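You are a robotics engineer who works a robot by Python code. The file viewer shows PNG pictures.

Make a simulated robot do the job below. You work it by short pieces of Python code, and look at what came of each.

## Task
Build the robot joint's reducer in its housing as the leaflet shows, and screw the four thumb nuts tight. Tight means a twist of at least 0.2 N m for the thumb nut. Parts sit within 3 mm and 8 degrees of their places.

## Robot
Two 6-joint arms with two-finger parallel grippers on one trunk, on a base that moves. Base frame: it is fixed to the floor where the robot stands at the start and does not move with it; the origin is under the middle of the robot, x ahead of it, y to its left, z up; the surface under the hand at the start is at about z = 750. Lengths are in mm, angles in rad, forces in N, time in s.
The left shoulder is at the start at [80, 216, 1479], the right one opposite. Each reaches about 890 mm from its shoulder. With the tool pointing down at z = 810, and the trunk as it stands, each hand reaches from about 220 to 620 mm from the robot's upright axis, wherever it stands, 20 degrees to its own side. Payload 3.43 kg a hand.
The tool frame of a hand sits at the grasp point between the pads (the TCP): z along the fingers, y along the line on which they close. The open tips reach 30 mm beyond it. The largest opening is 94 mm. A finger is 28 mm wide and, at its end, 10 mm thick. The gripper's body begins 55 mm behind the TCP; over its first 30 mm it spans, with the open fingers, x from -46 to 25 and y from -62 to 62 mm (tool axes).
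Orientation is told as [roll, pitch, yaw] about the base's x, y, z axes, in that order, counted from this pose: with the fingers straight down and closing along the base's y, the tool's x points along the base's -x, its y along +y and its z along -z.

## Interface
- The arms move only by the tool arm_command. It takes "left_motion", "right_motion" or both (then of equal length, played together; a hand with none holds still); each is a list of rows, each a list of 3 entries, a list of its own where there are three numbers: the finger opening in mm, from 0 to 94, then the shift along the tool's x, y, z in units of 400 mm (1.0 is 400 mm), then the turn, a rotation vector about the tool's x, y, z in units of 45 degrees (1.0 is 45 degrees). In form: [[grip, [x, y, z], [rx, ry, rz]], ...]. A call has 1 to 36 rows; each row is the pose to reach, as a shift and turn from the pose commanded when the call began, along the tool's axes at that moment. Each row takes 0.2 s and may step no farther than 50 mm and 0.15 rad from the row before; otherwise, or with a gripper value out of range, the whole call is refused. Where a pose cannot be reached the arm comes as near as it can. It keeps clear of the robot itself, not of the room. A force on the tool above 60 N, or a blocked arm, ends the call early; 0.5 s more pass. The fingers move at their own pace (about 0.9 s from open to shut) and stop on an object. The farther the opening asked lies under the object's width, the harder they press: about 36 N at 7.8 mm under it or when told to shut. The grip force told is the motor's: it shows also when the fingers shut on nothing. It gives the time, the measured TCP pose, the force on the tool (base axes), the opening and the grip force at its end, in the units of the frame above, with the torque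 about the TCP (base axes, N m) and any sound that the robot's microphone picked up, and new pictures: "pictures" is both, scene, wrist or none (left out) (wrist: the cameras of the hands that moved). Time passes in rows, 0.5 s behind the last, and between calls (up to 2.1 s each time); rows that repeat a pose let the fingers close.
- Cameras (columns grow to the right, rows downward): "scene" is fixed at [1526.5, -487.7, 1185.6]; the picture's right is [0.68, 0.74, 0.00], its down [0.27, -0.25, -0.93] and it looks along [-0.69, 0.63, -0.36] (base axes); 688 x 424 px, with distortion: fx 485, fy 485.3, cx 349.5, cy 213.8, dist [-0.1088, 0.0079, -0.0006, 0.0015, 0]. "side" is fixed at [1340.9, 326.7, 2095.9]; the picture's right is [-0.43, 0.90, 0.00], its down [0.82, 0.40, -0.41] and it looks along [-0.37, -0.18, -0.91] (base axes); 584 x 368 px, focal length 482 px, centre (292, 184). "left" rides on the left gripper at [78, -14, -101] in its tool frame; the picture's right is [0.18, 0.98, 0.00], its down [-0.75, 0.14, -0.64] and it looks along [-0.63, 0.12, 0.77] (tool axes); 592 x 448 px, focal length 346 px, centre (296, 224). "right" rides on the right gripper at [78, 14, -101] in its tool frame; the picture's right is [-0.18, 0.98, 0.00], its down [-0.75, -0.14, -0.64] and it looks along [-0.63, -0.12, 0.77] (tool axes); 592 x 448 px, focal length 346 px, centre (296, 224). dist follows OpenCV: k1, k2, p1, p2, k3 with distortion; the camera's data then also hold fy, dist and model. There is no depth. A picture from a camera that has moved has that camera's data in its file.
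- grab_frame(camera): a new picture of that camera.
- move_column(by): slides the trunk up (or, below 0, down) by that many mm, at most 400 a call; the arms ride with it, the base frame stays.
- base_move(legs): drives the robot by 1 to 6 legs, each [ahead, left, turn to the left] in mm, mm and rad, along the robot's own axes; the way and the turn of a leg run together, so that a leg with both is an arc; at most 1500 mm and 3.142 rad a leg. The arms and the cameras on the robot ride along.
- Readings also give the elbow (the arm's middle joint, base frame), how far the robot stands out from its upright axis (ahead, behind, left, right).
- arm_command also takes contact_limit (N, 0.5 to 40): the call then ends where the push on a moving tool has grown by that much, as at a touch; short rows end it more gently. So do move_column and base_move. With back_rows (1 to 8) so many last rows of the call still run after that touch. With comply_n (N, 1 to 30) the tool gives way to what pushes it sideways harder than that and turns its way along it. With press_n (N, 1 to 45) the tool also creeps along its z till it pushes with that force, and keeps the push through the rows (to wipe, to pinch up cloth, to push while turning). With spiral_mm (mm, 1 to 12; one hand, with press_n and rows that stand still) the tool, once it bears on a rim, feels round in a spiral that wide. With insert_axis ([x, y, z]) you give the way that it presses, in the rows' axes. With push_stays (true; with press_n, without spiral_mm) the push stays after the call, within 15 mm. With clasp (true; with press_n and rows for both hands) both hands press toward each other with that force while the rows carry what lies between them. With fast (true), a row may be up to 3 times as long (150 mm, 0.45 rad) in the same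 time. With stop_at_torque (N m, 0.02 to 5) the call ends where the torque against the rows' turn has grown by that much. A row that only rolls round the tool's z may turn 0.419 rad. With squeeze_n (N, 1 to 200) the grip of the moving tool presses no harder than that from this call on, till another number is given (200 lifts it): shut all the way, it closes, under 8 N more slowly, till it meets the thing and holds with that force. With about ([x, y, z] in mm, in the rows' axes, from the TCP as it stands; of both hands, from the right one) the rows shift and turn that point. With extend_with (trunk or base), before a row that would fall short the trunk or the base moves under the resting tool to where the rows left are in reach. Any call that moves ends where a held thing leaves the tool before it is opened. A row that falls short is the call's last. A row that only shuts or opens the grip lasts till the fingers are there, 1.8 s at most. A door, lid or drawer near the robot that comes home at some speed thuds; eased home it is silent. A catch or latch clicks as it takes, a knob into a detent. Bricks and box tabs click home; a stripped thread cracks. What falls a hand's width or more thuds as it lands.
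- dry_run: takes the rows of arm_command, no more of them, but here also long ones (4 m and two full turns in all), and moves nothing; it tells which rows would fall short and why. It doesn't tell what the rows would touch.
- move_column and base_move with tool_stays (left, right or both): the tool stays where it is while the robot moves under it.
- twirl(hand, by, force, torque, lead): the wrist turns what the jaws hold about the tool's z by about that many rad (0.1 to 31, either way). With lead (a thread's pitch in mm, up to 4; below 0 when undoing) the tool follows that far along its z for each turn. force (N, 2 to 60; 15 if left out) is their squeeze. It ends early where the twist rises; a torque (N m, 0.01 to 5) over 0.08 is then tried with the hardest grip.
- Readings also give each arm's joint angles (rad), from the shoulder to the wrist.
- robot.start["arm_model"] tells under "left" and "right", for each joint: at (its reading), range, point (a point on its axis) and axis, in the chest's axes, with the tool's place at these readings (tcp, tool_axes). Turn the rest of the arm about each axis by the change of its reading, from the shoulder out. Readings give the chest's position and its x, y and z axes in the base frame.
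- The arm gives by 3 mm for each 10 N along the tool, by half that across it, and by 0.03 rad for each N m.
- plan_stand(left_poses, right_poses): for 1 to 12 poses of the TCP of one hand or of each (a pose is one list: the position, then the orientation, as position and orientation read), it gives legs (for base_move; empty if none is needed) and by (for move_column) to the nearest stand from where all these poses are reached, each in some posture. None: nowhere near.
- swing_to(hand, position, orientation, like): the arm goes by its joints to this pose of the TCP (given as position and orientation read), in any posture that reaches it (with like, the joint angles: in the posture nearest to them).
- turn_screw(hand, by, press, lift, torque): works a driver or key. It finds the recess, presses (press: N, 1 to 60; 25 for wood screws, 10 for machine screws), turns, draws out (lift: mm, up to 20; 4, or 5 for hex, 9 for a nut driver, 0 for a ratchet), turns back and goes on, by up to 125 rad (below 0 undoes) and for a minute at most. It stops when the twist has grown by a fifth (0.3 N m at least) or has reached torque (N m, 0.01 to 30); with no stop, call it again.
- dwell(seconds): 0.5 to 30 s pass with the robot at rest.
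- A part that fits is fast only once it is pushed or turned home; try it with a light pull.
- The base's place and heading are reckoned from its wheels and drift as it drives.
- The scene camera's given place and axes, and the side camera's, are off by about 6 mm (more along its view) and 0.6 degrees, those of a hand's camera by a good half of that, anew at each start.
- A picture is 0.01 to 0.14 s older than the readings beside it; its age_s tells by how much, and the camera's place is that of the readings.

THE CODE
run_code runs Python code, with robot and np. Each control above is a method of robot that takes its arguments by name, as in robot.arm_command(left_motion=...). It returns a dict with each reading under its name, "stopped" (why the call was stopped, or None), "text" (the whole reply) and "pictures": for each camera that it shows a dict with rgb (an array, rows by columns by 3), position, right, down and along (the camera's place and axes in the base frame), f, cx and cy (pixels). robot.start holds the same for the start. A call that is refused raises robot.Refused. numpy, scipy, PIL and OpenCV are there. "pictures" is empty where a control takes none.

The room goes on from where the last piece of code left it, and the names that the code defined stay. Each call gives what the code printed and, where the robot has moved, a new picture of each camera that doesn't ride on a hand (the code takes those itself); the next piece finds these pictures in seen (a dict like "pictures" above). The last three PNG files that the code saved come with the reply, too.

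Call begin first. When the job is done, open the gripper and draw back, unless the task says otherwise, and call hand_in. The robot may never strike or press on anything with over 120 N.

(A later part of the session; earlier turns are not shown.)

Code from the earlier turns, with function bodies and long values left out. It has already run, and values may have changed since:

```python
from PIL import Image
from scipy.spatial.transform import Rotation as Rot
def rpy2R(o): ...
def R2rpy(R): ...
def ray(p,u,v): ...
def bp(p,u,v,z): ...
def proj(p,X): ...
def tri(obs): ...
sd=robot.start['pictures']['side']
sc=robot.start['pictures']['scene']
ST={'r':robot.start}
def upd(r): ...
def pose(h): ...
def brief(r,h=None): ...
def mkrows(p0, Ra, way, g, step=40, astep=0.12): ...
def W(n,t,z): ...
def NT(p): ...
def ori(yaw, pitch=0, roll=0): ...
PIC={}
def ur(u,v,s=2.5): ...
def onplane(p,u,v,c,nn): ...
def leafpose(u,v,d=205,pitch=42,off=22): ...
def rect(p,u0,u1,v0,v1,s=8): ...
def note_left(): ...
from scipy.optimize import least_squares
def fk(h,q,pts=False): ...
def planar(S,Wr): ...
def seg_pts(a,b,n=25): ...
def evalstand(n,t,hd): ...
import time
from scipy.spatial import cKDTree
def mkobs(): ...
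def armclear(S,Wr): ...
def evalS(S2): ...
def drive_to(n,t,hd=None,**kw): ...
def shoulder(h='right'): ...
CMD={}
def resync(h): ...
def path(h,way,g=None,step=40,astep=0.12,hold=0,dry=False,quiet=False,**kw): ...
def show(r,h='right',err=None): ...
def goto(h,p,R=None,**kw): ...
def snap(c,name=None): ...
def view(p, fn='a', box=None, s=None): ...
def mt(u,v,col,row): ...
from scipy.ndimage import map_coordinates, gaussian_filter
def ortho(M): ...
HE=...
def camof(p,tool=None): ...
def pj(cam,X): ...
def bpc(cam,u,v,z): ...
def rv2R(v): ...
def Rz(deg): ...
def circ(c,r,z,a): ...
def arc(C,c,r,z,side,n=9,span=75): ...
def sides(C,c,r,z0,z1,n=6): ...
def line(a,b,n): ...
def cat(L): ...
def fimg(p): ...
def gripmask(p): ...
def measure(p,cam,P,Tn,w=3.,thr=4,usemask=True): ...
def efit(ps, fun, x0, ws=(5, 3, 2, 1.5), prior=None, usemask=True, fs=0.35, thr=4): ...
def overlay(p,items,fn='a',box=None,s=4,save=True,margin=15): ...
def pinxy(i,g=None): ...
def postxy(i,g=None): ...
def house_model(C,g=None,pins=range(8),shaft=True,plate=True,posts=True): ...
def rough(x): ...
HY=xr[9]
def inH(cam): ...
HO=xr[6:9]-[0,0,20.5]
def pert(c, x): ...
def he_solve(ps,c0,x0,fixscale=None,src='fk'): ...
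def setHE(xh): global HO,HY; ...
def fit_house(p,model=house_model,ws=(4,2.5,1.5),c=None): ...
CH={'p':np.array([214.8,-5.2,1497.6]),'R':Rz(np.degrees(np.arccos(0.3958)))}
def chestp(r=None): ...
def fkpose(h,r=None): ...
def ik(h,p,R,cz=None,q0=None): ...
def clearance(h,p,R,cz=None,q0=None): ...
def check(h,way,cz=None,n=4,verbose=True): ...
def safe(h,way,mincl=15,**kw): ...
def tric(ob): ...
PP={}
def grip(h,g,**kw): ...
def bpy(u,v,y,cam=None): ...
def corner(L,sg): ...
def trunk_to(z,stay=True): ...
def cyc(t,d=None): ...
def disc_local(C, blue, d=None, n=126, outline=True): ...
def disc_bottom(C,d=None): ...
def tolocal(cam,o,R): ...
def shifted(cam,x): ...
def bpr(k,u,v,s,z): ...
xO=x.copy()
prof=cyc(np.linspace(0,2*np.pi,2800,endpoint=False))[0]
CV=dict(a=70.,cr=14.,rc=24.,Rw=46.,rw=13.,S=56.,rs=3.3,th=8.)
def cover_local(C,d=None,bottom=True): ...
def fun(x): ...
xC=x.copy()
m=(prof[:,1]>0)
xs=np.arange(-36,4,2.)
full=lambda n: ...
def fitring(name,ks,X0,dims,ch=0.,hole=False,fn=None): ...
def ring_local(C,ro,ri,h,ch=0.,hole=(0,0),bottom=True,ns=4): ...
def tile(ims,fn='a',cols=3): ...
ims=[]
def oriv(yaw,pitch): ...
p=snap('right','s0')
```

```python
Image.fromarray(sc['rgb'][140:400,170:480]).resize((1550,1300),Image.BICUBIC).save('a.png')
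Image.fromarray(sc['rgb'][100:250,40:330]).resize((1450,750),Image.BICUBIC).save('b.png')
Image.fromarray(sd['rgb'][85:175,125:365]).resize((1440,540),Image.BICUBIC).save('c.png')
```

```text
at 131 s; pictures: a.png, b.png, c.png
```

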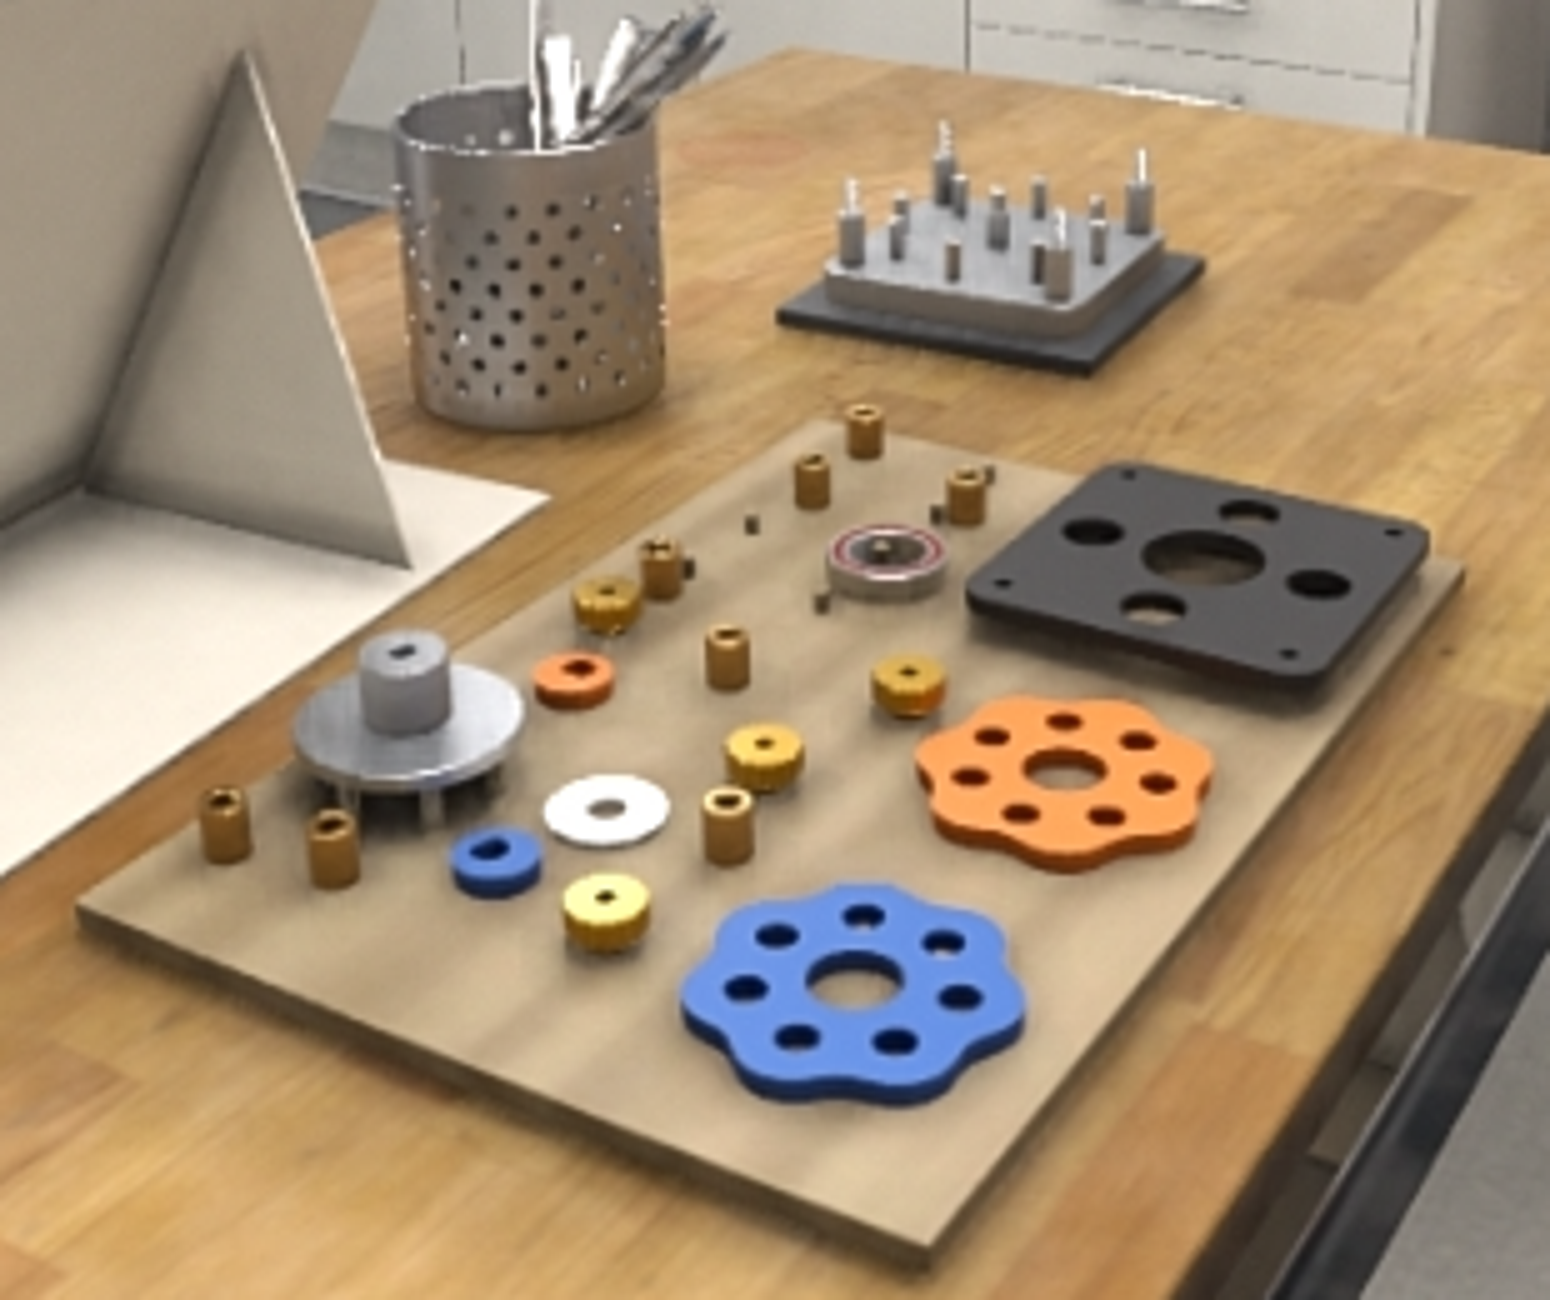

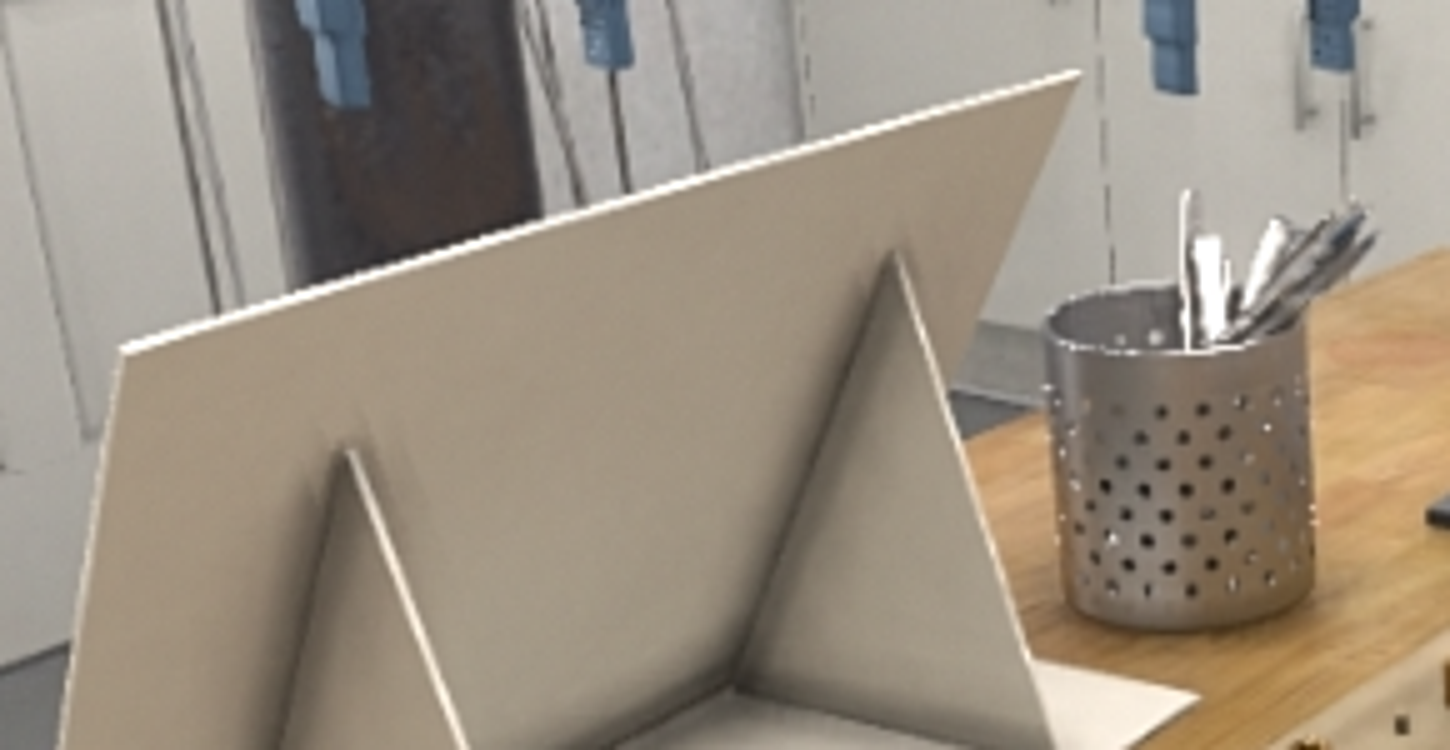

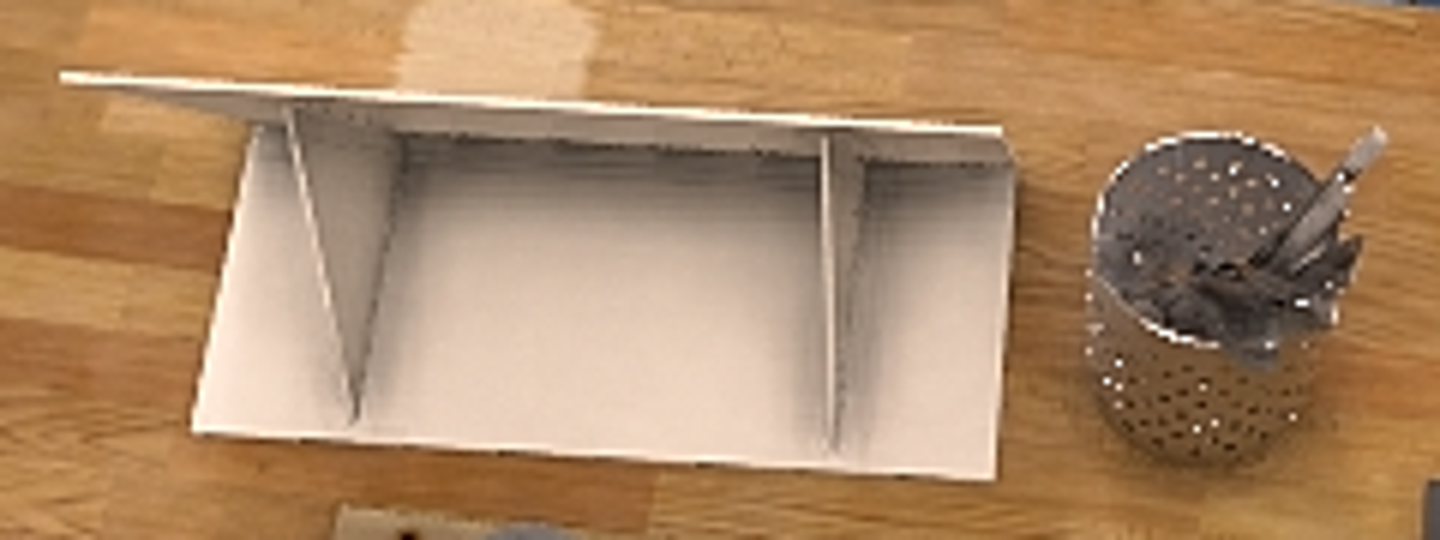

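```python
def HW(x): return HO+Rz(HY)@np.array(x,float)
cw=lambda x: xC[:3]+Rz(xC[3])@np.array(x,float)
S5=lambda u,v:(170+u/5,140+v/5);D5=lambda u,v:(140+u/5,140+v/5)
K=[(HW([56,56,44.4]),S5(1142,152),None),(HW([-56,56,44.4]),S5(945,124),None),(HW([-56,-56,44.4]),S5(852,182),None),(HW([56,-56,44.4]),S5(1062,214),None),
(HW([0,0,29.4]),S5(998,190),D5(1268,222)),(cw([56,56,0]),S5(1393,533),D5(825,671)),(cw([-56,56,0]),S5(1129,473),D5(849,477)),(cw([-56,-56,0]),S5(1002,582),D5(655,453)),(cw([56,-56,0]),S5(1290,653),D5(624,640)),
(xO[:3]+[0,0,1],S5(1066,769),D5(474,553)),(PP['hub'],S5(403,651),D5(356,201)),(W(885,-405,762),S5(606,808),D5(364,340)),(PP['standfoot'],S5(412,568),(125+834/6,85+450/6)),(W(816.3,-165,781),S5(813,459),D5(780,276))]
def refine(p,idx):
    def mk(x):
        q=dict(p);R=rv2R(x[3:]);q['position']=p['position']+x[:3]
        for k in('right','down','along'): q[k]=R@p[k]
        return q
    def res(x): return np.r_[np.concatenate([proj(mk(x),k[0])-k[idx] for k in K if k[idx]]),x[:3]/12,x[3:]/0.02]
    s=least_squares(res,np.zeros(6));print(s.x,np.abs(s.fun).max());return mk(s.x)
SC=refine(sc,1);SD=refine(sd,2)
B5=lambda u,v:(40+u/5,100+v/5);C6=lambda u,v:(125+u/6,85+v/6)
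for nm,a,b in [('topR',B5(124,351),C6(60,78)),('topL',B5(1080,73),C6(1002,133)),('gus1',B5(350,452),C6(288,108)),('gus2',B5(897,252),C6(826,140)),('cup',B5(1177,318),C6(1215,238)),('knife',B5(1187,190),C6(1378,133)),('fork',B5(1375,235),C6(1360,245))]:
    X,e=tri([(SC,*a),(SD,*b)]);print(nm,NT(X).round(),np.round(e,1))
for nm,a,b in [('r1',S5(225,798),D5(266,175)),('r2',S5(333,820),D5(263,234)),('r5',S5(864,410),D5(872,276)),('n1',S5(608,590),D5(565,239)),('n2',S5(606,896),D5(257,385)),('n3',S5(765,743),D5(424,395)),('n4',S5(908,670),D5(530,438)),('discB',S5(855,974),D5(247,518))]:
    X,e=tri([(SC,*a),(SD,*b)]);print(nm,NT(X).round(1),np.round(e,1));PP[nm]=X
```

```text
[-0.549 -5.58  -3.243 -0.003 -0.002 -0.   ] 1.8544396544980373
[-0.827  2.005  1.41   0.001  0.004 -0.002] 0.7012219196644764
topR [ 691. -619. 1014.] [1. 1.]
topL [ 665. -198. 1015.] [1.2 1.2]
gus1 [ 656. -537.  956.] [1.4 1.4]
gus2 [ 642. -284.  958.] [1.8 1.8]
cup [627. -97. 885.] [0.3 0.3]
knife [582. -26. 925.] [1.2 1.2]
fork [666. -22. 922.] [19.5 19.5]
r1 [ 792.4 -481.   781.1] [0.1 0.1]
r2 [ 831.3 -474.2  781.7] [0.2 0.2]
r5 [ 811.2 -110.7  783.3] [0. 0.]
n1 [ 808.5 -295.8  777.2] [0.3 0.3]
n2 [ 923.6 -458.7  775.9] [0.1 0.1]
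n3 [ 917.5 -360.8  776.7] [0.2 0.2]
n4 [ 935.4 -295.2  777.3] [0.2 0.2]
discB [1002.3 -448.4  769.6] [0.5 0.5]
at 131 s; pictures: none, as the robot has not moved
```

```python
def mkobs():
    o=[]
    for s in np.linspace(0,1,40):
        o.append(seg_pts(np.array([666-120*s,-197,1017.-267*s]),np.array([691-120*s,-620,1017.-267*s]),85))
    o.append(seg_pts(np.array([642,-284,958.]),np.array([699,-281,753.]),20));o.append(seg_pts(np.array([656,-537,956.]),np.array([715,-535,753.]),20))
    for z in np.linspace(760,888,10): o.append(np.array([[627+60*np.cos(a),-97+60*np.sin(a),z] for a in np.linspace(0,6.3,20)]))
    o.append(np.array([[625+r*np.cos(a),-65+r*np.sin(a),935] for a in np.linspace(0,6.3,20) for r in (30,65)]))
    return np.vstack(o)
OBS=mkobs();KD=cKDTree(OBS)
def clearance(h,p,R,cz=None,q0=None):
    q,P,e=ik(h,p,R,cz,q0)
    def d(A,rad): return KD.query(np.array([NT(a) for a in A]))[0].min()-rad
    out=dict(upper=d(seg_pts(P[1],P[3]),55),fore=d(np.vstack([seg_pts(P[3],P[4],8),seg_pts(P[4],P[5],40)]),45),wrist=d(seg_pts(P[5],P[6],4),48),
      hand=d([p+R@[x,y,z] for x in(-46,25) for y in(-62,0,62) for z in(-110,-55,0,30)],0),cam=d([p+R@[88,14*(1 if h=='right' else -1),-115]],30))
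    return round(e,1),{k:round(v) for k,v in out.items()},q
for k in ['r5','r4','r7','r6','r8','r3','r2','r1','camO','wash','camB','hub','bear','n1','n2','n3','n4']:
    zt={'r':802,'c':792,'w':791,'h':828,'b':792,'n':798}[k[0]];o=[]
    for pt in (0,-15,-25):
        R=ori(18,pt)@Rz(-150)  # camera on the far side
        tip=np.array([*PP[k][:2],zt-30]);best=(-99,0)
        for cz in (1380,1410,1440,1465,1485,1505):
            e,c,q=clearance('right',tip-R@[0,0,30],R,cz,q0=[1.2,.5,0,.7,0,-1,2.5])
            if e<0.3 and q[3]>0.38 and min(c.values())>best[0]: best=(min(c.values()),cz,round(q[3],2))
        o.append(best)
    print(k,NT(PP[k]).round(),o)
```

```text
r5 [ 811. -111.  783.] [(-99, 0), (-99, 0), (-99, 0)]
r4 [ 816. -165.  783.] [(-99, 0), (-99, 0), (-99, 0)]
r7 [ 882. -149.  787.] [(-99, 0), (-99, 0), (-99, 0)]
r6 [ 870. -309.  783.] [(-99, 0), (-99, 0), (-99, 0)]
r8 [ 927. -399.  793.] [(-99, 0), (-99, 0), (-99, 0)]
r3 [ 808. -263.  782.] [(-99, 0), (-99, 0), (-99, 0)]
r2 [ 831. -474.  782.] [(-99, 0), (-99, 0), (-99, 0)]
r1 [ 792. -481.  781.] [(10, 1465, np.float64(0.52)), (-99, 0), (-99, 0)]
camO [ 826. -342.  771.] [(-99, 0), (-99, 0), (-99, 0)]
wash [ 885. -404.  767.] [(-99, 0), (-99, 0), (-99, 0)]
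camB [ 874. -446.  773.] [(-99, 0), (-99, 0), (-99, 0)]
hub [ 815. -416.  813.] [(-99, 0), (-99, 0), (-99, 0)]
bear [ 878. -210.  775.] [(-99, 0), (-99, 0), (-99, 0)]
n1 [ 808. -296.  777.] [(-99, 0), (-99, 0), (-99, 0)]
n2 [ 924. -459.  776.] [(-99, 0), (-99, 0), (-99, 0)]
n3 [ 918. -361.  777.] [(-99, 0), (-99, 0), (-99, 0)]
n4 [ 935. -295.  777.] [(-99, 0), (-99, 0), (-99, 0)]
at 131 s; pictures: none, as the robot has not moved
```

```python
t0=time.time()
for k in ['r5','r4','r7','r6','r8','r3','r2','r1','camO','wash','camB','hub','bear','n1','n2','n3','n4']:
    zt={'r':802,'c':792,'w':791,'h':828,'b':792,'n':798}[k[0]];o=[]
    for pt in (0,-15,-25):
        R=ori(18,pt)@Rz(120)
        tip=np.array([*PP[k][:2],zt-30]);best=(-99,0)
        for cz in (1380,1410,1440,1465,1485,1505):
            e,c,q=clearance('right',tip-R@[0,0,30],R,cz,q0=[1.2,.5,0,.7,0,-1,2.0])
            if e<0.3 and q[3]>0.38 and min(c.values())>best[0]: best=(min(c.values()),cz,round(float(q[3]),2))
        o.append(best)
    print(k,NT(PP[k]).round(),o)
print(time.time()-t0)
```

```text
r5 [ 811. -111.  783.] [(40, 1505, 0.96), (53, 1485, 0.66), (58, 1440, 0.58)]
r4 [ 816. -165.  783.] [(14, 1505, 0.95), (44, 1485, 0.63), (46, 1440, 0.53)]
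r7 [ 882. -149.  787.] [(80, 1505, 0.39), (49, 1410, 0.66), (-99, 0)]
r6 [ 870. -309.  783.] [(49, 1485, 0.51), (48, 1410, 0.52), (-99, 0)]
r8 [ 927. -399.  793.] [(44, 1380, 0.5), (-99, 0), (-99, 0)]
r3 [ 808. -263.  782.] [(2, 1505, 0.92), (38, 1485, 0.58), (41, 1440, 0.48)]
r2 [ 831. -474.  782.] [(26, 1440, 0.46), (-99, 0), (-99, 0)]
r1 [ 792. -481.  781.] [(10, 1465, 0.52), (-10, 1380, 0.69), (-99, 0)]
camO [ 826. -342.  771.] [(32, 1505, 0.47), (34, 1440, 0.48), (27, 1380, 0.51)]
wash [ 885. -404.  767.] [(18, 1410, 0.58), (-99, 0), (-99, 0)]
camB [ 874. -446.  773.] [(35, 1410, 0.4), (-99, 0), (-99, 0)]
hub [ 815. -416.  813.] [(40, 1505, 0.61), (41, 1440, 0.59), (31, 1380, 0.58)]
bear [ 878. -210.  775.] [(43, 1485, 0.56), (42, 1410, 0.57), (-99, 0)]
n1 [ 808. -296.  777.] [(4, 1505, 0.83), (22, 1465, 0.66), (12, 1410, 0.66)]
n2 [ 924. -459.  776.] [(-99, 0), (-99, 0), (-99, 0)]
n3 [ 918. -361.  777.] [(45, 1410, 0.5), (-99, 0), (-99, 0)]
n4 [ 935. -295.  777.] [(47, 1410, 0.56), (-99, 0), (-99, 0)]
8.784732818603516
at 131 s; pictures: none, as the robot has not moved
```

```python
TZ=760.5
def edge_score(p,cam,P,Tn,usemask=True):
    q=pj(cam,P);t=pj(cam,P+0.05*Tn)-q;t/=np.linalg.norm(t,axis=1,keepdims=True)+1e-12;nr=np.stack([-t[:,1],t[:,0]],-1)
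    a=q+nr*0.9-.5;b=q-nr*0.9-.5
    g=np.sqrt(sum((map_coordinates(ch,[a[:,1],a[:,0]],order=1,mode='nearest')-map_coordinates(ch,[b[:,1],b[:,0]],order=1,mode='nearest'))**2 for ch in fimg(p)))
    ok=(q[:,0]>2)&(q[:,0]<590)&(q[:,1]>2)&(q[:,1]<446)
    if usemask: qi=np.clip(q.astype(int),0,[591,447]);ok&=~gripmask(p)[qi[:,1],qi[:,0]]
    return (np.sqrt(np.minimum(g,70))*ok).sum()/len(P)
def locate(p,model,X0,yaw=0.,rad=7,freeyaw=False,yawrange=0,cam=None,R=None,freez=False,ws=(2.5,1.5,1.2),usemask=True,thr=4):
    cam=cam or camof(p);X0=np.array(X0,float);R=np.eye(3) if R is None else R
    if rad:
        best=(-1,)
        for dy_ in (np.arange(-yawrange,yawrange+.1,2) if yawrange else [0]):
            Rr=R@Rz(yaw+dy_);cm=tolocal(cam,X0,Rr);P,Tn=model(cm[0]);P=P@Rr.T+X0;Tn=Tn@Rr.T
            for a in np.arange(-rad,rad+.1,.7):
                for b in np.arange(-rad,rad+.1,.7):
                    s=edge_score(p,cam,P+R@[a,b,0],Tn,usemask)
                    if s>best[0]: best=(s,a,b,dy_)
        X0=X0+R@[best[1],best[2],0];yaw+=best[3]
    def fun(x):
        cm=tolocal(cam,X0+R@x[:3],R@Rz(yaw+x[3]));return [(cm,*model(cm[0]))]
    x,info=efit([p],fun,np.zeros(4),ws=ws,prior=lambda x:np.array([x[2]*(0.05 if freez else 30),x[3]*(0.01 if freeyaw else 30)]),usemask=usemask,thr=thr,fs=0.5)
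    info['items']=fun(x)
    return X0+R@x[:3],yaw+x[3],info
def inf(i): return {k:i[k] for k in('n','N','med','inl')}
def roller_m(C,ro=7.9,h=20.):
    c=np.zeros(2)
    return cat([arc(C,c,ro-.3,-0.3,'far',13,80),circ(c,4.7,0.,full(14)),sides(C,c,ro,-h*.9,-h*.15,5),arc(C,c,ro-.1,-h,'near',11,70)])
def servo(h,p,R,tol=0.5,n=3,hold=2,**kw):
    # bring the measured pose (from the joints) to p,R
    for i in range(n+1):
        pf,Rf=fkpose(h);e=np.array(p)-pf;a=Rot.from_matrix(R@Rf.T).as_rotvec()
        if (np.linalg.norm(e)<tol and np.linalg.norm(a)<0.004) or i==n: break
        r=goto(h,CMD[h][0]+e,rv2R(a)@CMD[h][1],hold=hold,quiet=True,**kw)
        if r['stopped']: break
    return NT(e).round(2),np.degrees(a).round(2),i
def tcp_for(tip,R): return np.array(tip,float)-R@[0,0,30]
trunk_to(1503)
R=ori(-50);X=np.array([*PP['r5'][:2],TZ+20])
safe('right',[(W(860,-100,900),R),(tcp_for(X+[0,0,20],R),R)],g=40,hold=2)
p=snap('right','k');X,_,i=locate(p,roller_m,X);print(NT(X),inf(i));overlay(p,i['items'],'a',s=6,margin=60)
print(servo('right',tcp_for(X+[0,0,5],R),R,n=1));print(servo('right',tcp_for(X+[0,0,5],R),R,n=1));print(servo('right',tcp_for(X+[0,0,5],R),R,n=1))
p=snap('right','k');X,_,i=locate(p,roller_m,X,rad=2);print(NT(X),inf(i));overlay(p,i['items'],'b',s=6,margin=60)
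```

```text
trunk 1503.6 None [900.1 -99.4 956.4]
right NT [ 811.  -109.7  830. ] rpy [  0.    0.  -49.9] err [-0.1  1.  -0.5] F [ 0.1  0.2 -0.5] Tq [0.03, -0.01, -0.01] w 40.5 g 0.0 chest 1501.8 {}
[ 811.91 -112.85  780.5 ] {'n': 40, 'N': 48, 'med': 0.33, 'inl': 0.65}
(array([-0.25, -0.45,  0.19]), array([ 0.04, -0.1 , -0.09]), 1)
(array([-0.22, -0.45, -1.41]), array([-0.01,  0.  , -0.09]), 1)
(array([-0.83,  1.08,  0.19]), array([-0.01,  0.  ,  0.03]), 1)
[ 812.623 -113.667  780.501] {'n': 34, 'N': 48, 'med': 0.41, 'inl': 0.74}
at 136 s; pictures: scene, side, a.png, b.png
```

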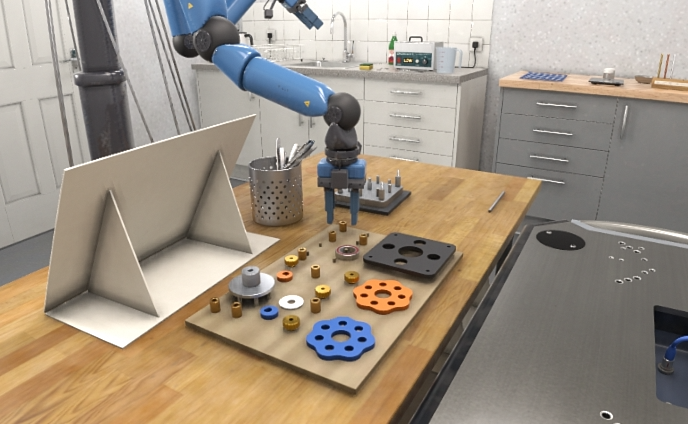

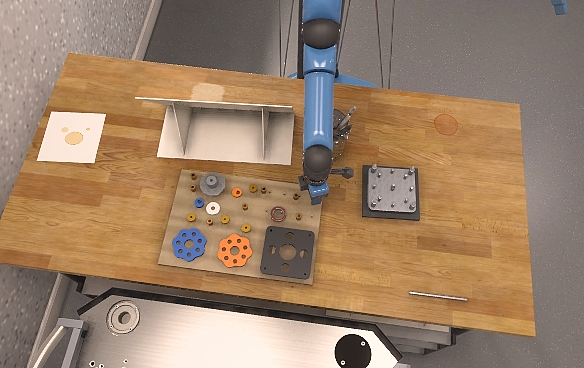

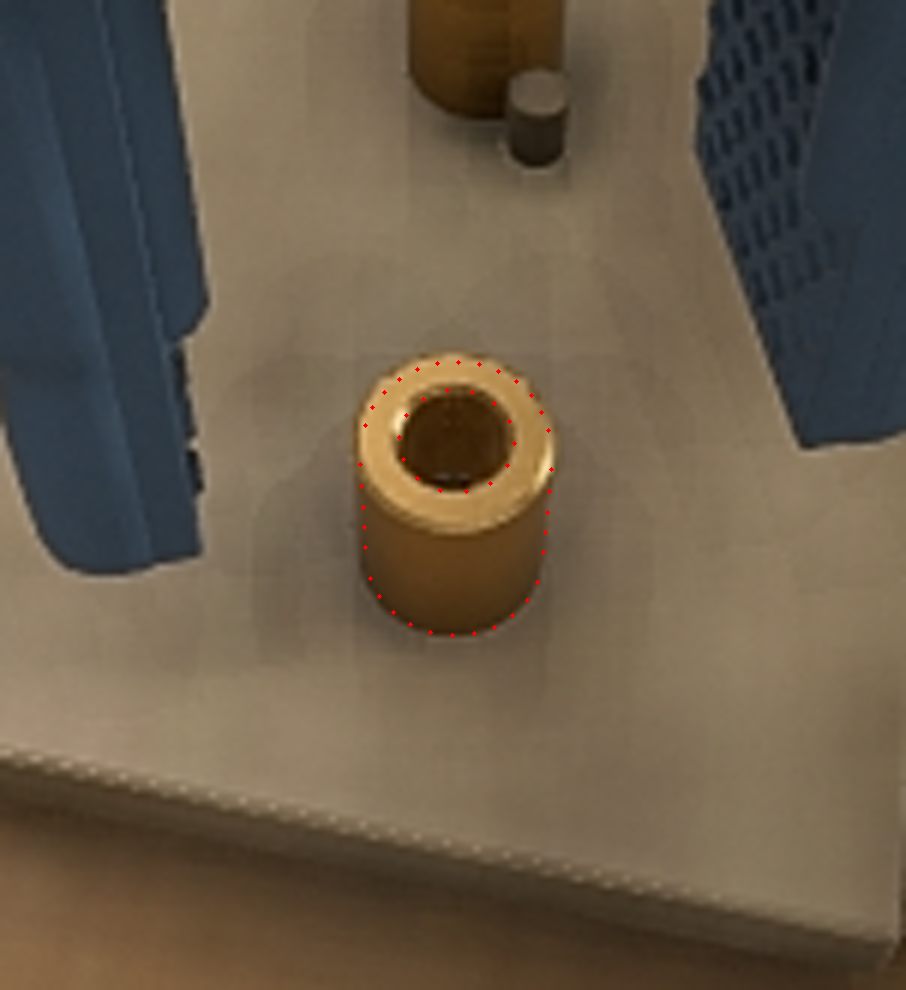

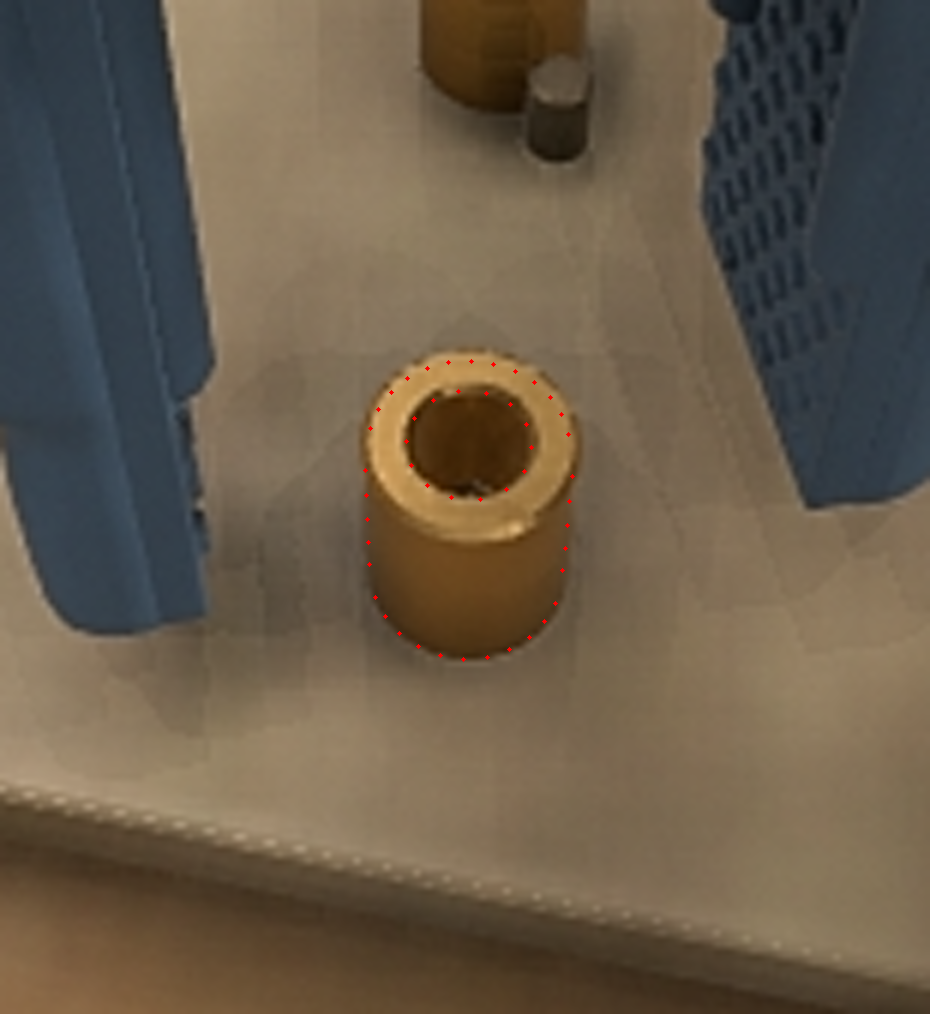

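```python
def rel(h,d,hold=2,**kw): return goto(h,CMD[h][0]+np.array(d,float),hold=hold,**kw)
rel('right',[0,0,8],quiet=True)
pk=[]
for d in [[0,0,0],[0,0,0],[0,0,1],[0,0,-1],[.5,0,0],[.5,0,0],[.5,0,0],[-.5,0,0],[-.5,0,0],[0,0,3],[0,0,-3],[0,0,0]]:
    rel('right',d,quiet=True);p=snap('right');pk.append(p)
    Xi,_,i=locate(p,roller_m,X,rad=0)
    print(d,'fk-cmd',(p['fk'][0]-p['cmd'][0]).round(2),'roller-fk',(Xi-X).round(2),'q',ST['r']['right_joint angles'])
```

```text
[0, 0, 0] fk-cmd [-0.22  0.62 -0.81] roller-fk [-0.48  0.32  0.  ] q [0.742, 0.187, 0.0, 1.089, 0.0, -1.276, 1.293]
[0, 0, 0] fk-cmd [-0.22  0.62 -0.81] roller-fk [-0.45  0.34  0.  ] q [0.742, 0.187, 0.0, 1.089, 0.0, -1.276, 1.293]
[0, 0, 1] fk-cmd [-0.05  0.7   0.04] roller-fk [-0.06 -0.07  0.  ] q [0.742, 0.185, 0.0, 1.098, 0.0, -1.283, 1.293]
[0, 0, -1] fk-cmd [-0.05  0.7   1.04] roller-fk [-0.17  0.37  0.  ] q [0.742, 0.185, 0.0, 1.098, 0.0, -1.283, 1.293]
[0.5, 0, 0] fk-cmd [-0.55  0.7   1.04] roller-fk [-0.16  0.38  0.  ] q [0.742, 0.185, 0.0, 1.098, 0.0, -1.283, 1.293]
[0.5, 0, 0] fk-cmd [-1.1  -0.19  1.04] roller-fk [-1.38 -0.11  0.  ] q [0.744, 0.185, 0.0, 1.098, 0.0, -1.285, 1.292]
[0.5, 0, 0] fk-cmd [-0.59  0.26  1.25] roller-fk [-0.31 -0.14  0.  ] q [0.744, 0.187, 0.0, 1.096, 0.0, -1.283, 1.292]
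[-0.5, 0, 0] fk-cmd [-0.09  0.26  1.25] roller-fk [-0.32 -0.1   0.  ] q [0.744, 0.187, 0.0, 1.096, 0.0, -1.283, 1.292]
[-0.5, 0, 0] fk-cmd [0.41 0.26 1.25] roller-fk [-0.28 -0.12  0.  ] q [0.744, 0.187, 0.0, 1.096, 0.0, -1.283, 1.292]
[0, 0, 3] fk-cmd [0.27 0.19 0.78] roller-fk [0.09 0.19 0.  ] q [0.744, 0.183, 0.0, 1.11, 0.0, -1.293, 1.293]
[0, 0, -3] fk-cmd [0.09 0.99 1.25] roller-fk [-0.34  0.07  0.  ] q [0.742, 0.187, 0.0, 1.096, 0.0, -1.283, 1.293]
[0, 0, 0] fk-cmd [0.09 0.99 1.25] roller-fk [0.13 0.31 0.  ] q [0.742, 0.187, 0.0, 1.096, 0.0, -1.283, 1.293]
at 146 s; pictures: scene, side
```

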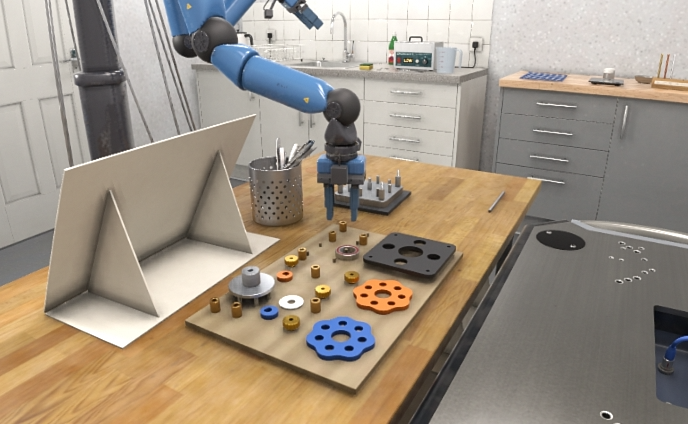

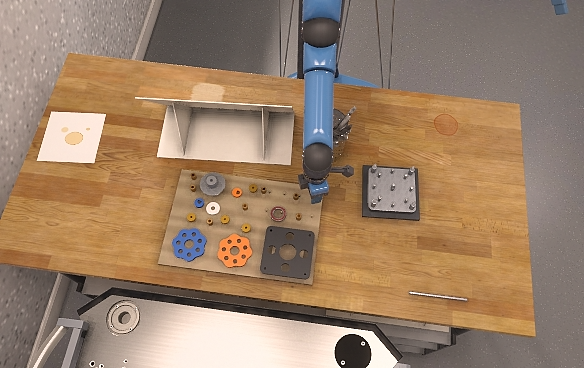

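```python
def fun(x):
    cm=tolocal(camof(pk[0]),x[:3],np.eye(3));return [(cm,*roller_m(cm[0],x[3],x[4]))]
x,info=efit([pk[0]],fun,[*X,7.9,20.5],ws=(3,2,1.5),prior=lambda x:np.array([(x[2]-x[4]-TZ)*5]));print(NT(x[:3]),x[3:],inf(info))
goto('right',tcp_for([X[0],X[1],771.5],R),R,g=32,step=6,hold=2,contact_limit=6)
p=snap('right','k');Xg,_,i=locate(p,roller_m,X,rad=2);tp,Rt=p['fk'];print('before',Rt.T@(Xg-tp),inf(i))
r=grip('right',0);show(r)
p2=snap('right','k2');zt=(Rt.T@(Xg-tp))[2]
rel('right',[0,0,40],step=15)
p3=snap('right','k3')
tile([overlay(q,[(camof(q),Xg[None])],save=False,s=6,box=(260,240,350,350)) for q in (p,p2,p3)])
```

```text
[ 812.43  -113.275  780.564] [ 8.207 20.06 ] {'n': 47, 'N': 48, 'med': 0.23, 'inl': 0.81}
right NT [ 814.3 -113.   802.2] rpy [  0.1  -0.  -50.3] err [1.7 0.7 0.7] F [-0.1 -0.4 -0.1] Tq [-0.02, 0.0, 0.01] w 32.5 g 0.0 chest 1501.8 {}
before [-1.389 -1.798 21.72 ] {'n': 30, 'N': 48, 'med': 0.23, 'inl': 0.87}
right NT [ 813.8 -113.   801.7] rpy [  0.    0.  -49.8] err None F [ 0.1 -0.3 -0.1] Tq [-0.01, 0.01, -0.01] w 14.6 g 35.7 chest 1501.8 {}
right NT [ 813.7 -112.2  842.8] rpy [ -0.    0.  -49.7] err [1.1 1.4 1.3] F [0.  0.1 0.1] Tq [0.0, 0.01, 0.02] w 14.6 g 36.0 chest 1501.8 {}
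at 149 s; pictures: scene, side, a.png
```

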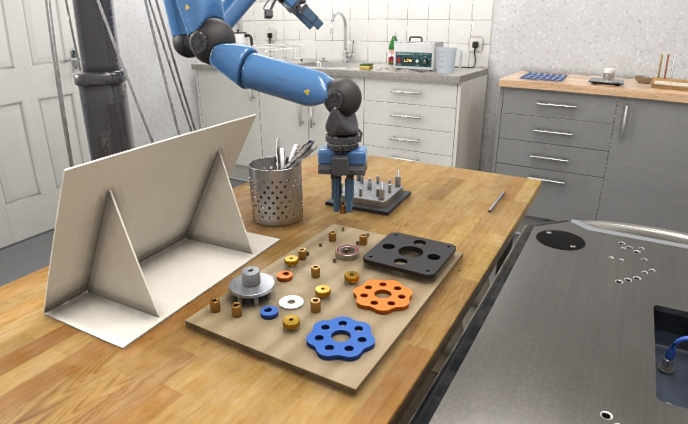

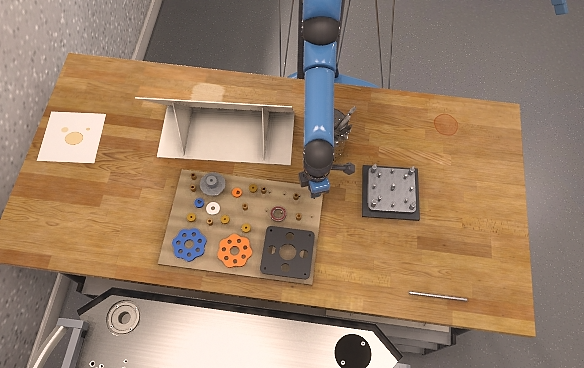

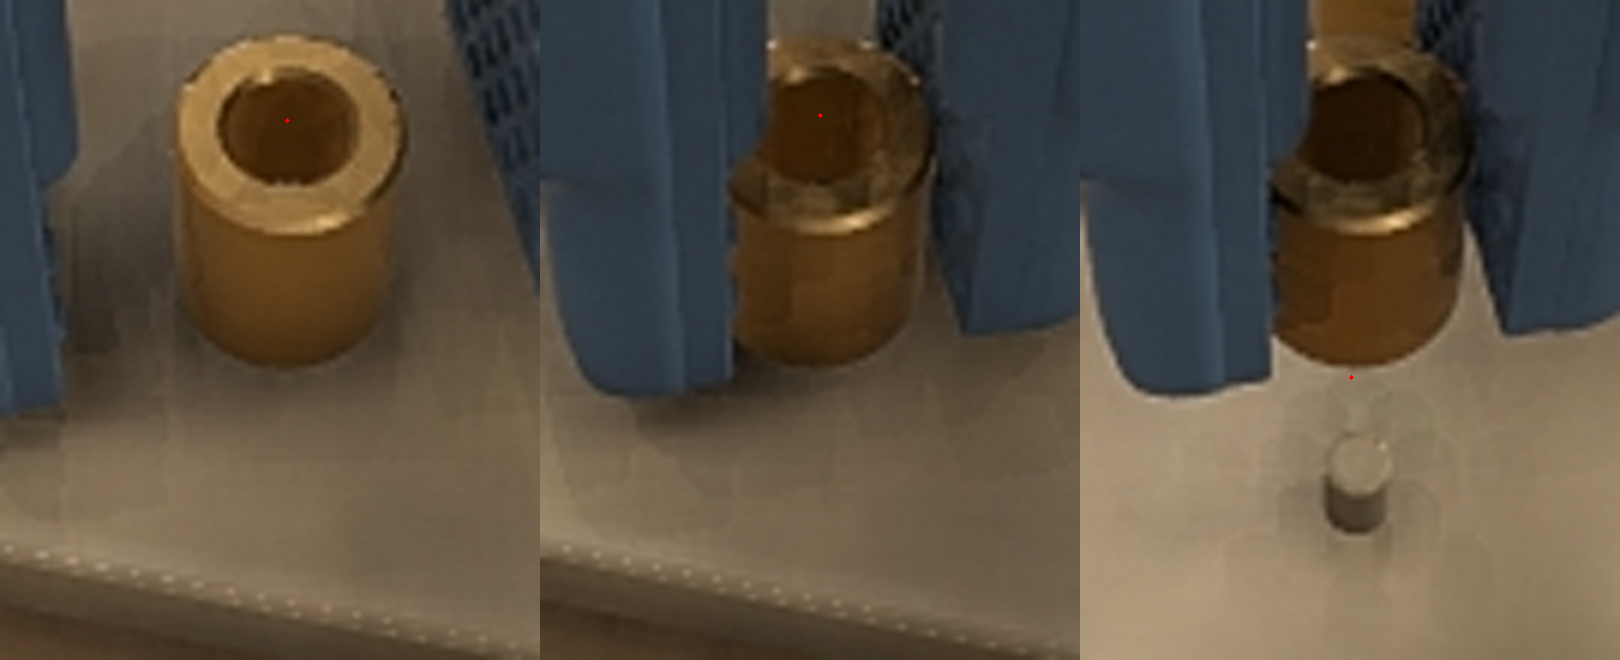

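```python
def roller_m(C,ro=8.1,h=20.):
    c=np.zeros(2)
    return cat([arc(C,c,ro-.2,-0.3,'far',13,80),circ(c,4.8,0.,full(14)),sides(C,c,ro,-h*.9,-h*.15,5),arc(C,c,ro-.1,-h,'near',15,75)])
HELD={}
def inhand(p,model,o,Ro,rad=2,**kw):
    X,y,i=locate(p,model,o,0.,rad=rad,cam=HE['right'],R=Ro,**kw);return X,Ro@Rz(y),i
tp,Rt=PIC['k2']['fk'];o=Rt.T@(Xg-tp);o[1]=-0.5
o,Ro,i=inhand(p3,roller_m,o,Rt.T);print(o,inf(i));HELD.update(o=o,R=Ro)
overlay(p3,i['items'],'a',s=10,margin=20)
ROLL=set()
def house_now(C):
    L=[house_model(C,pins=[i for i in range(8) if i not in ROLL],shaft=STAGE['shaft'])]
    for i in ROLL:
        c=pinxy(i);L+=[sides(C,c,8.,2,17,5),arc(C,c,8.,0,'near',9,65)]
    return cat(L)
STAGE={'shaft':True}
def tool_for(Xw,Rw=None,yaw=None):
    # tool pose that puts the held thing's origin at Xw; thing upright
    Rt=(Rw if Rw is not None else np.eye(3))@HELD['R'].T
    if yaw is not None:
        cur=np.degrees(np.arctan2(-Rt[0,1],Rt[1,1]));Rt=Rz(yaw-cur)@Rt
    return Xw-Rt@HELD['o'],Rt
def tool_in_house(p,model=house_now,held=None):
    cm,info=fit_house(p,model,ws=(3.5,2,1.5))
    Rt=cm[1]@HE['right'][1].T;tp=cm[0]-Rt@HE['right'][0]
    return tp,Rt,cm,info
pin=3;yaw=HY+45*pin+180-360
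tp,R=tool_for(HW([*pinxy(pin),20+21.6+8]),yaw=yaw)
safe('right',[(CMD['right'][0]+[0,0,55],None),(np.array([tp[0],tp[1],895]),R),(tp,R)],hold=2,step=30)
p=snap('right','k');tpH,RtH,cm,info=tool_in_house(p)
print('roller in H',tpH+RtH@HELD['o'],'pin',pinxy(pin),'axis',RtH@HELD['R'][:,2],inf(info),'fk says',Rz(-HY)@(p['fk'][0]+p['fk'][1]@HELD['o']-HO))
o2,_,i=inhand(p,roller_m,HELD['o'],HELD['R'],rad=0);print(o2,inf(i))
overlay(p,[(cm,*house_now(cm[0]))]+i['items'],'b',s=3,box=(100,130,520,448))
```

```text
[-0.36  -1.069 21.159] {'n': 33, 'N': 52, 'med': 0.26, 'inl': 0.88}
right NT [719.1 156.3 855.2] rpy [  0.1   0.2 -23. ] err [-0.9  2.8  3. ] F [ 0.4 -0.1 -1.2] Tq [0.03, 0.0, -0.02] w 14.5 g 36.2 chest 1501.8 {}
roller in H [-39.935  41.067  49.437] pin [-38.891  38.891] axis [-0.    -0.002  1.   ] {'n': 252, 'N': 399, 'med': 0.24, 'inl': 0.87} fk says [-39.573  41.852  52.599]
[-0.398 -0.887 21.159] {'n': 34, 'N': 52, 'med': 0.19, 'inl': 0.76}
at 152 s; pictures: scene, side, a.png, b.png
```

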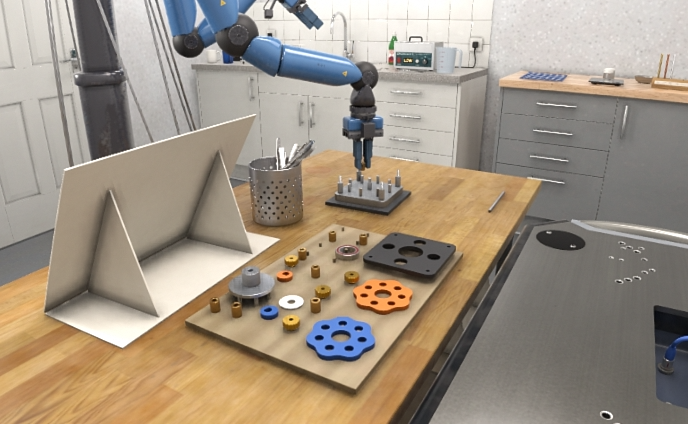

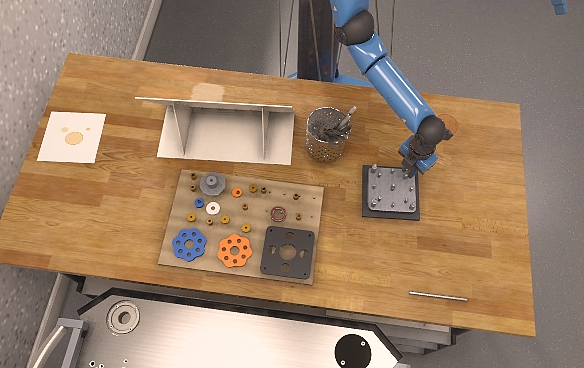

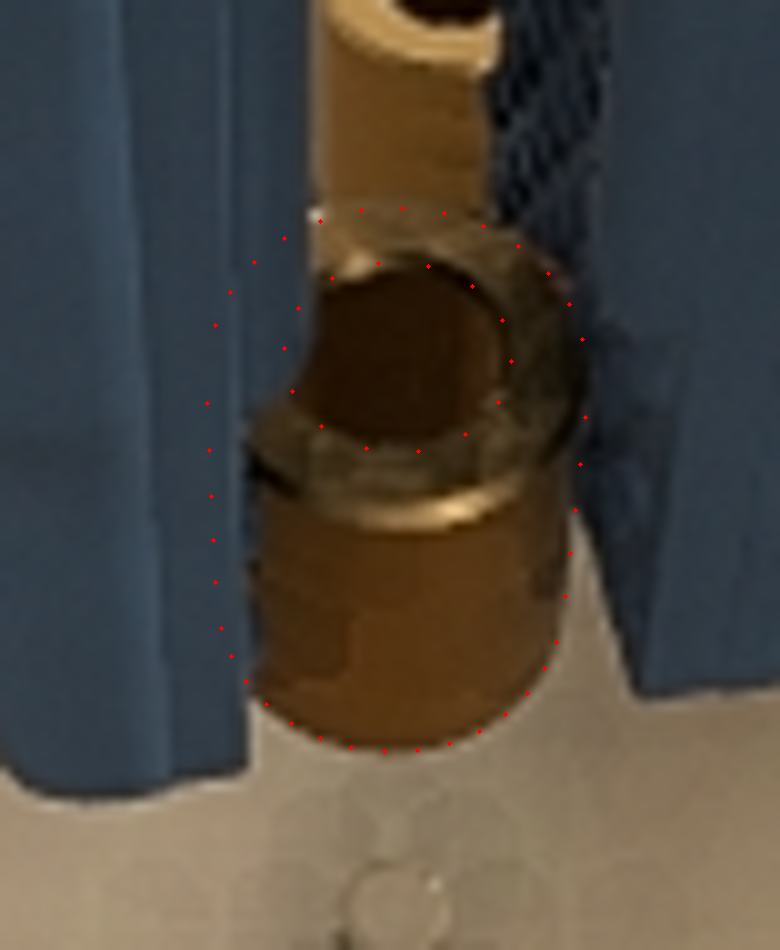

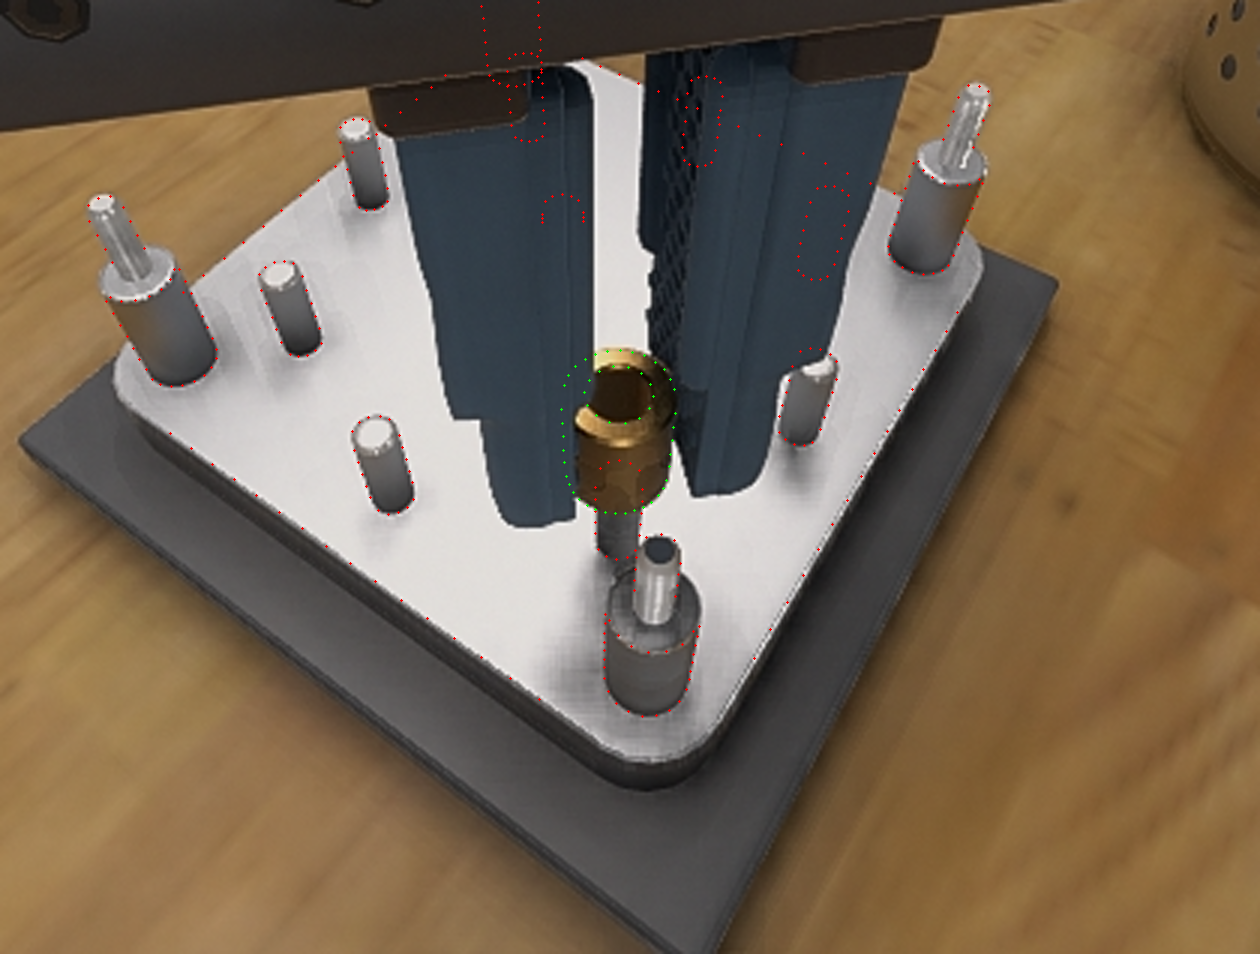

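```python
COR={'dz':0.}
def chestp(r=None):
    r=r or ST['r'];return np.array([CH['p'][0],CH['p'][1],1507.6-r['trunk travel left (down, up)'][1]+COR['dz']])
def calib_z(p,model=None):
    tpH,RtH,cm,info=tool_in_house(p,model or house_now)
    if info['inl']<0.6 or info['n']<60: print('weak house fit',inf(info));return
    d=HW(tpH)-p['fk'][0];COR['dz']+=d[2]
    for h in CMD: CMD[h]=(CMD[h][0]+[0,0,d[2]],CMD[h][1])
    print('calib',NT(d).round(2),inf(info));return d
d=calib_z(p)
def roller_m(C,ro=8.0,h=20.):
    c=np.zeros(2)
    return cat([arc(C,c,ro-.2,-0.3,'far',13,80),circ(c,4.7,0.,full(14)),sides(C,c,ro,-h*.9,-h*.15,5),arc(C,c,ro-.1,-h,'near',15,75)])
def fun(x):
    cm=tolocal(camof(pk[0]),x[:3],np.eye(3));return [(cm,*roller_m(cm[0],x[3],x[4]))]
x,info=efit([pk[0]],fun,[*X+[0,0,3],7.9,20.],ws=(4,3,2,1.5),prior=lambda x:np.array([(x[2]-x[4]-TZ+d[2])*5]));print(NT(x[:3]),x[3:],inf(info))
o=HELD['o']+[2,0.4,d[2]]
for q in (p3,p):
    o2,_,i=inhand(q,roller_m,o,HELD['R'],rad=1.4);print(o2,inf(i))
HELD['o']=o2
overlay(p,i['items'],'a',s=10,margin=20)
```

```text
calib [-0.32 -0.77 -3.16] {'n': 252, 'N': 399, 'med': 0.24, 'inl': 0.87}
[ 812.114 -111.61   783.587] [ 7.982 19.92 ] {'n': 51, 'N': 52, 'med': 0.18, 'inl': 0.88}
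[ 1.32  -0.508 17.995] {'n': 35, 'N': 52, 'med': 0.23, 'inl': 0.94}
[ 1.33  -0.45  17.995] {'n': 37, 'N': 52, 'med': 0.35, 'inl': 0.78}
at 152 s; pictures: a.png
```

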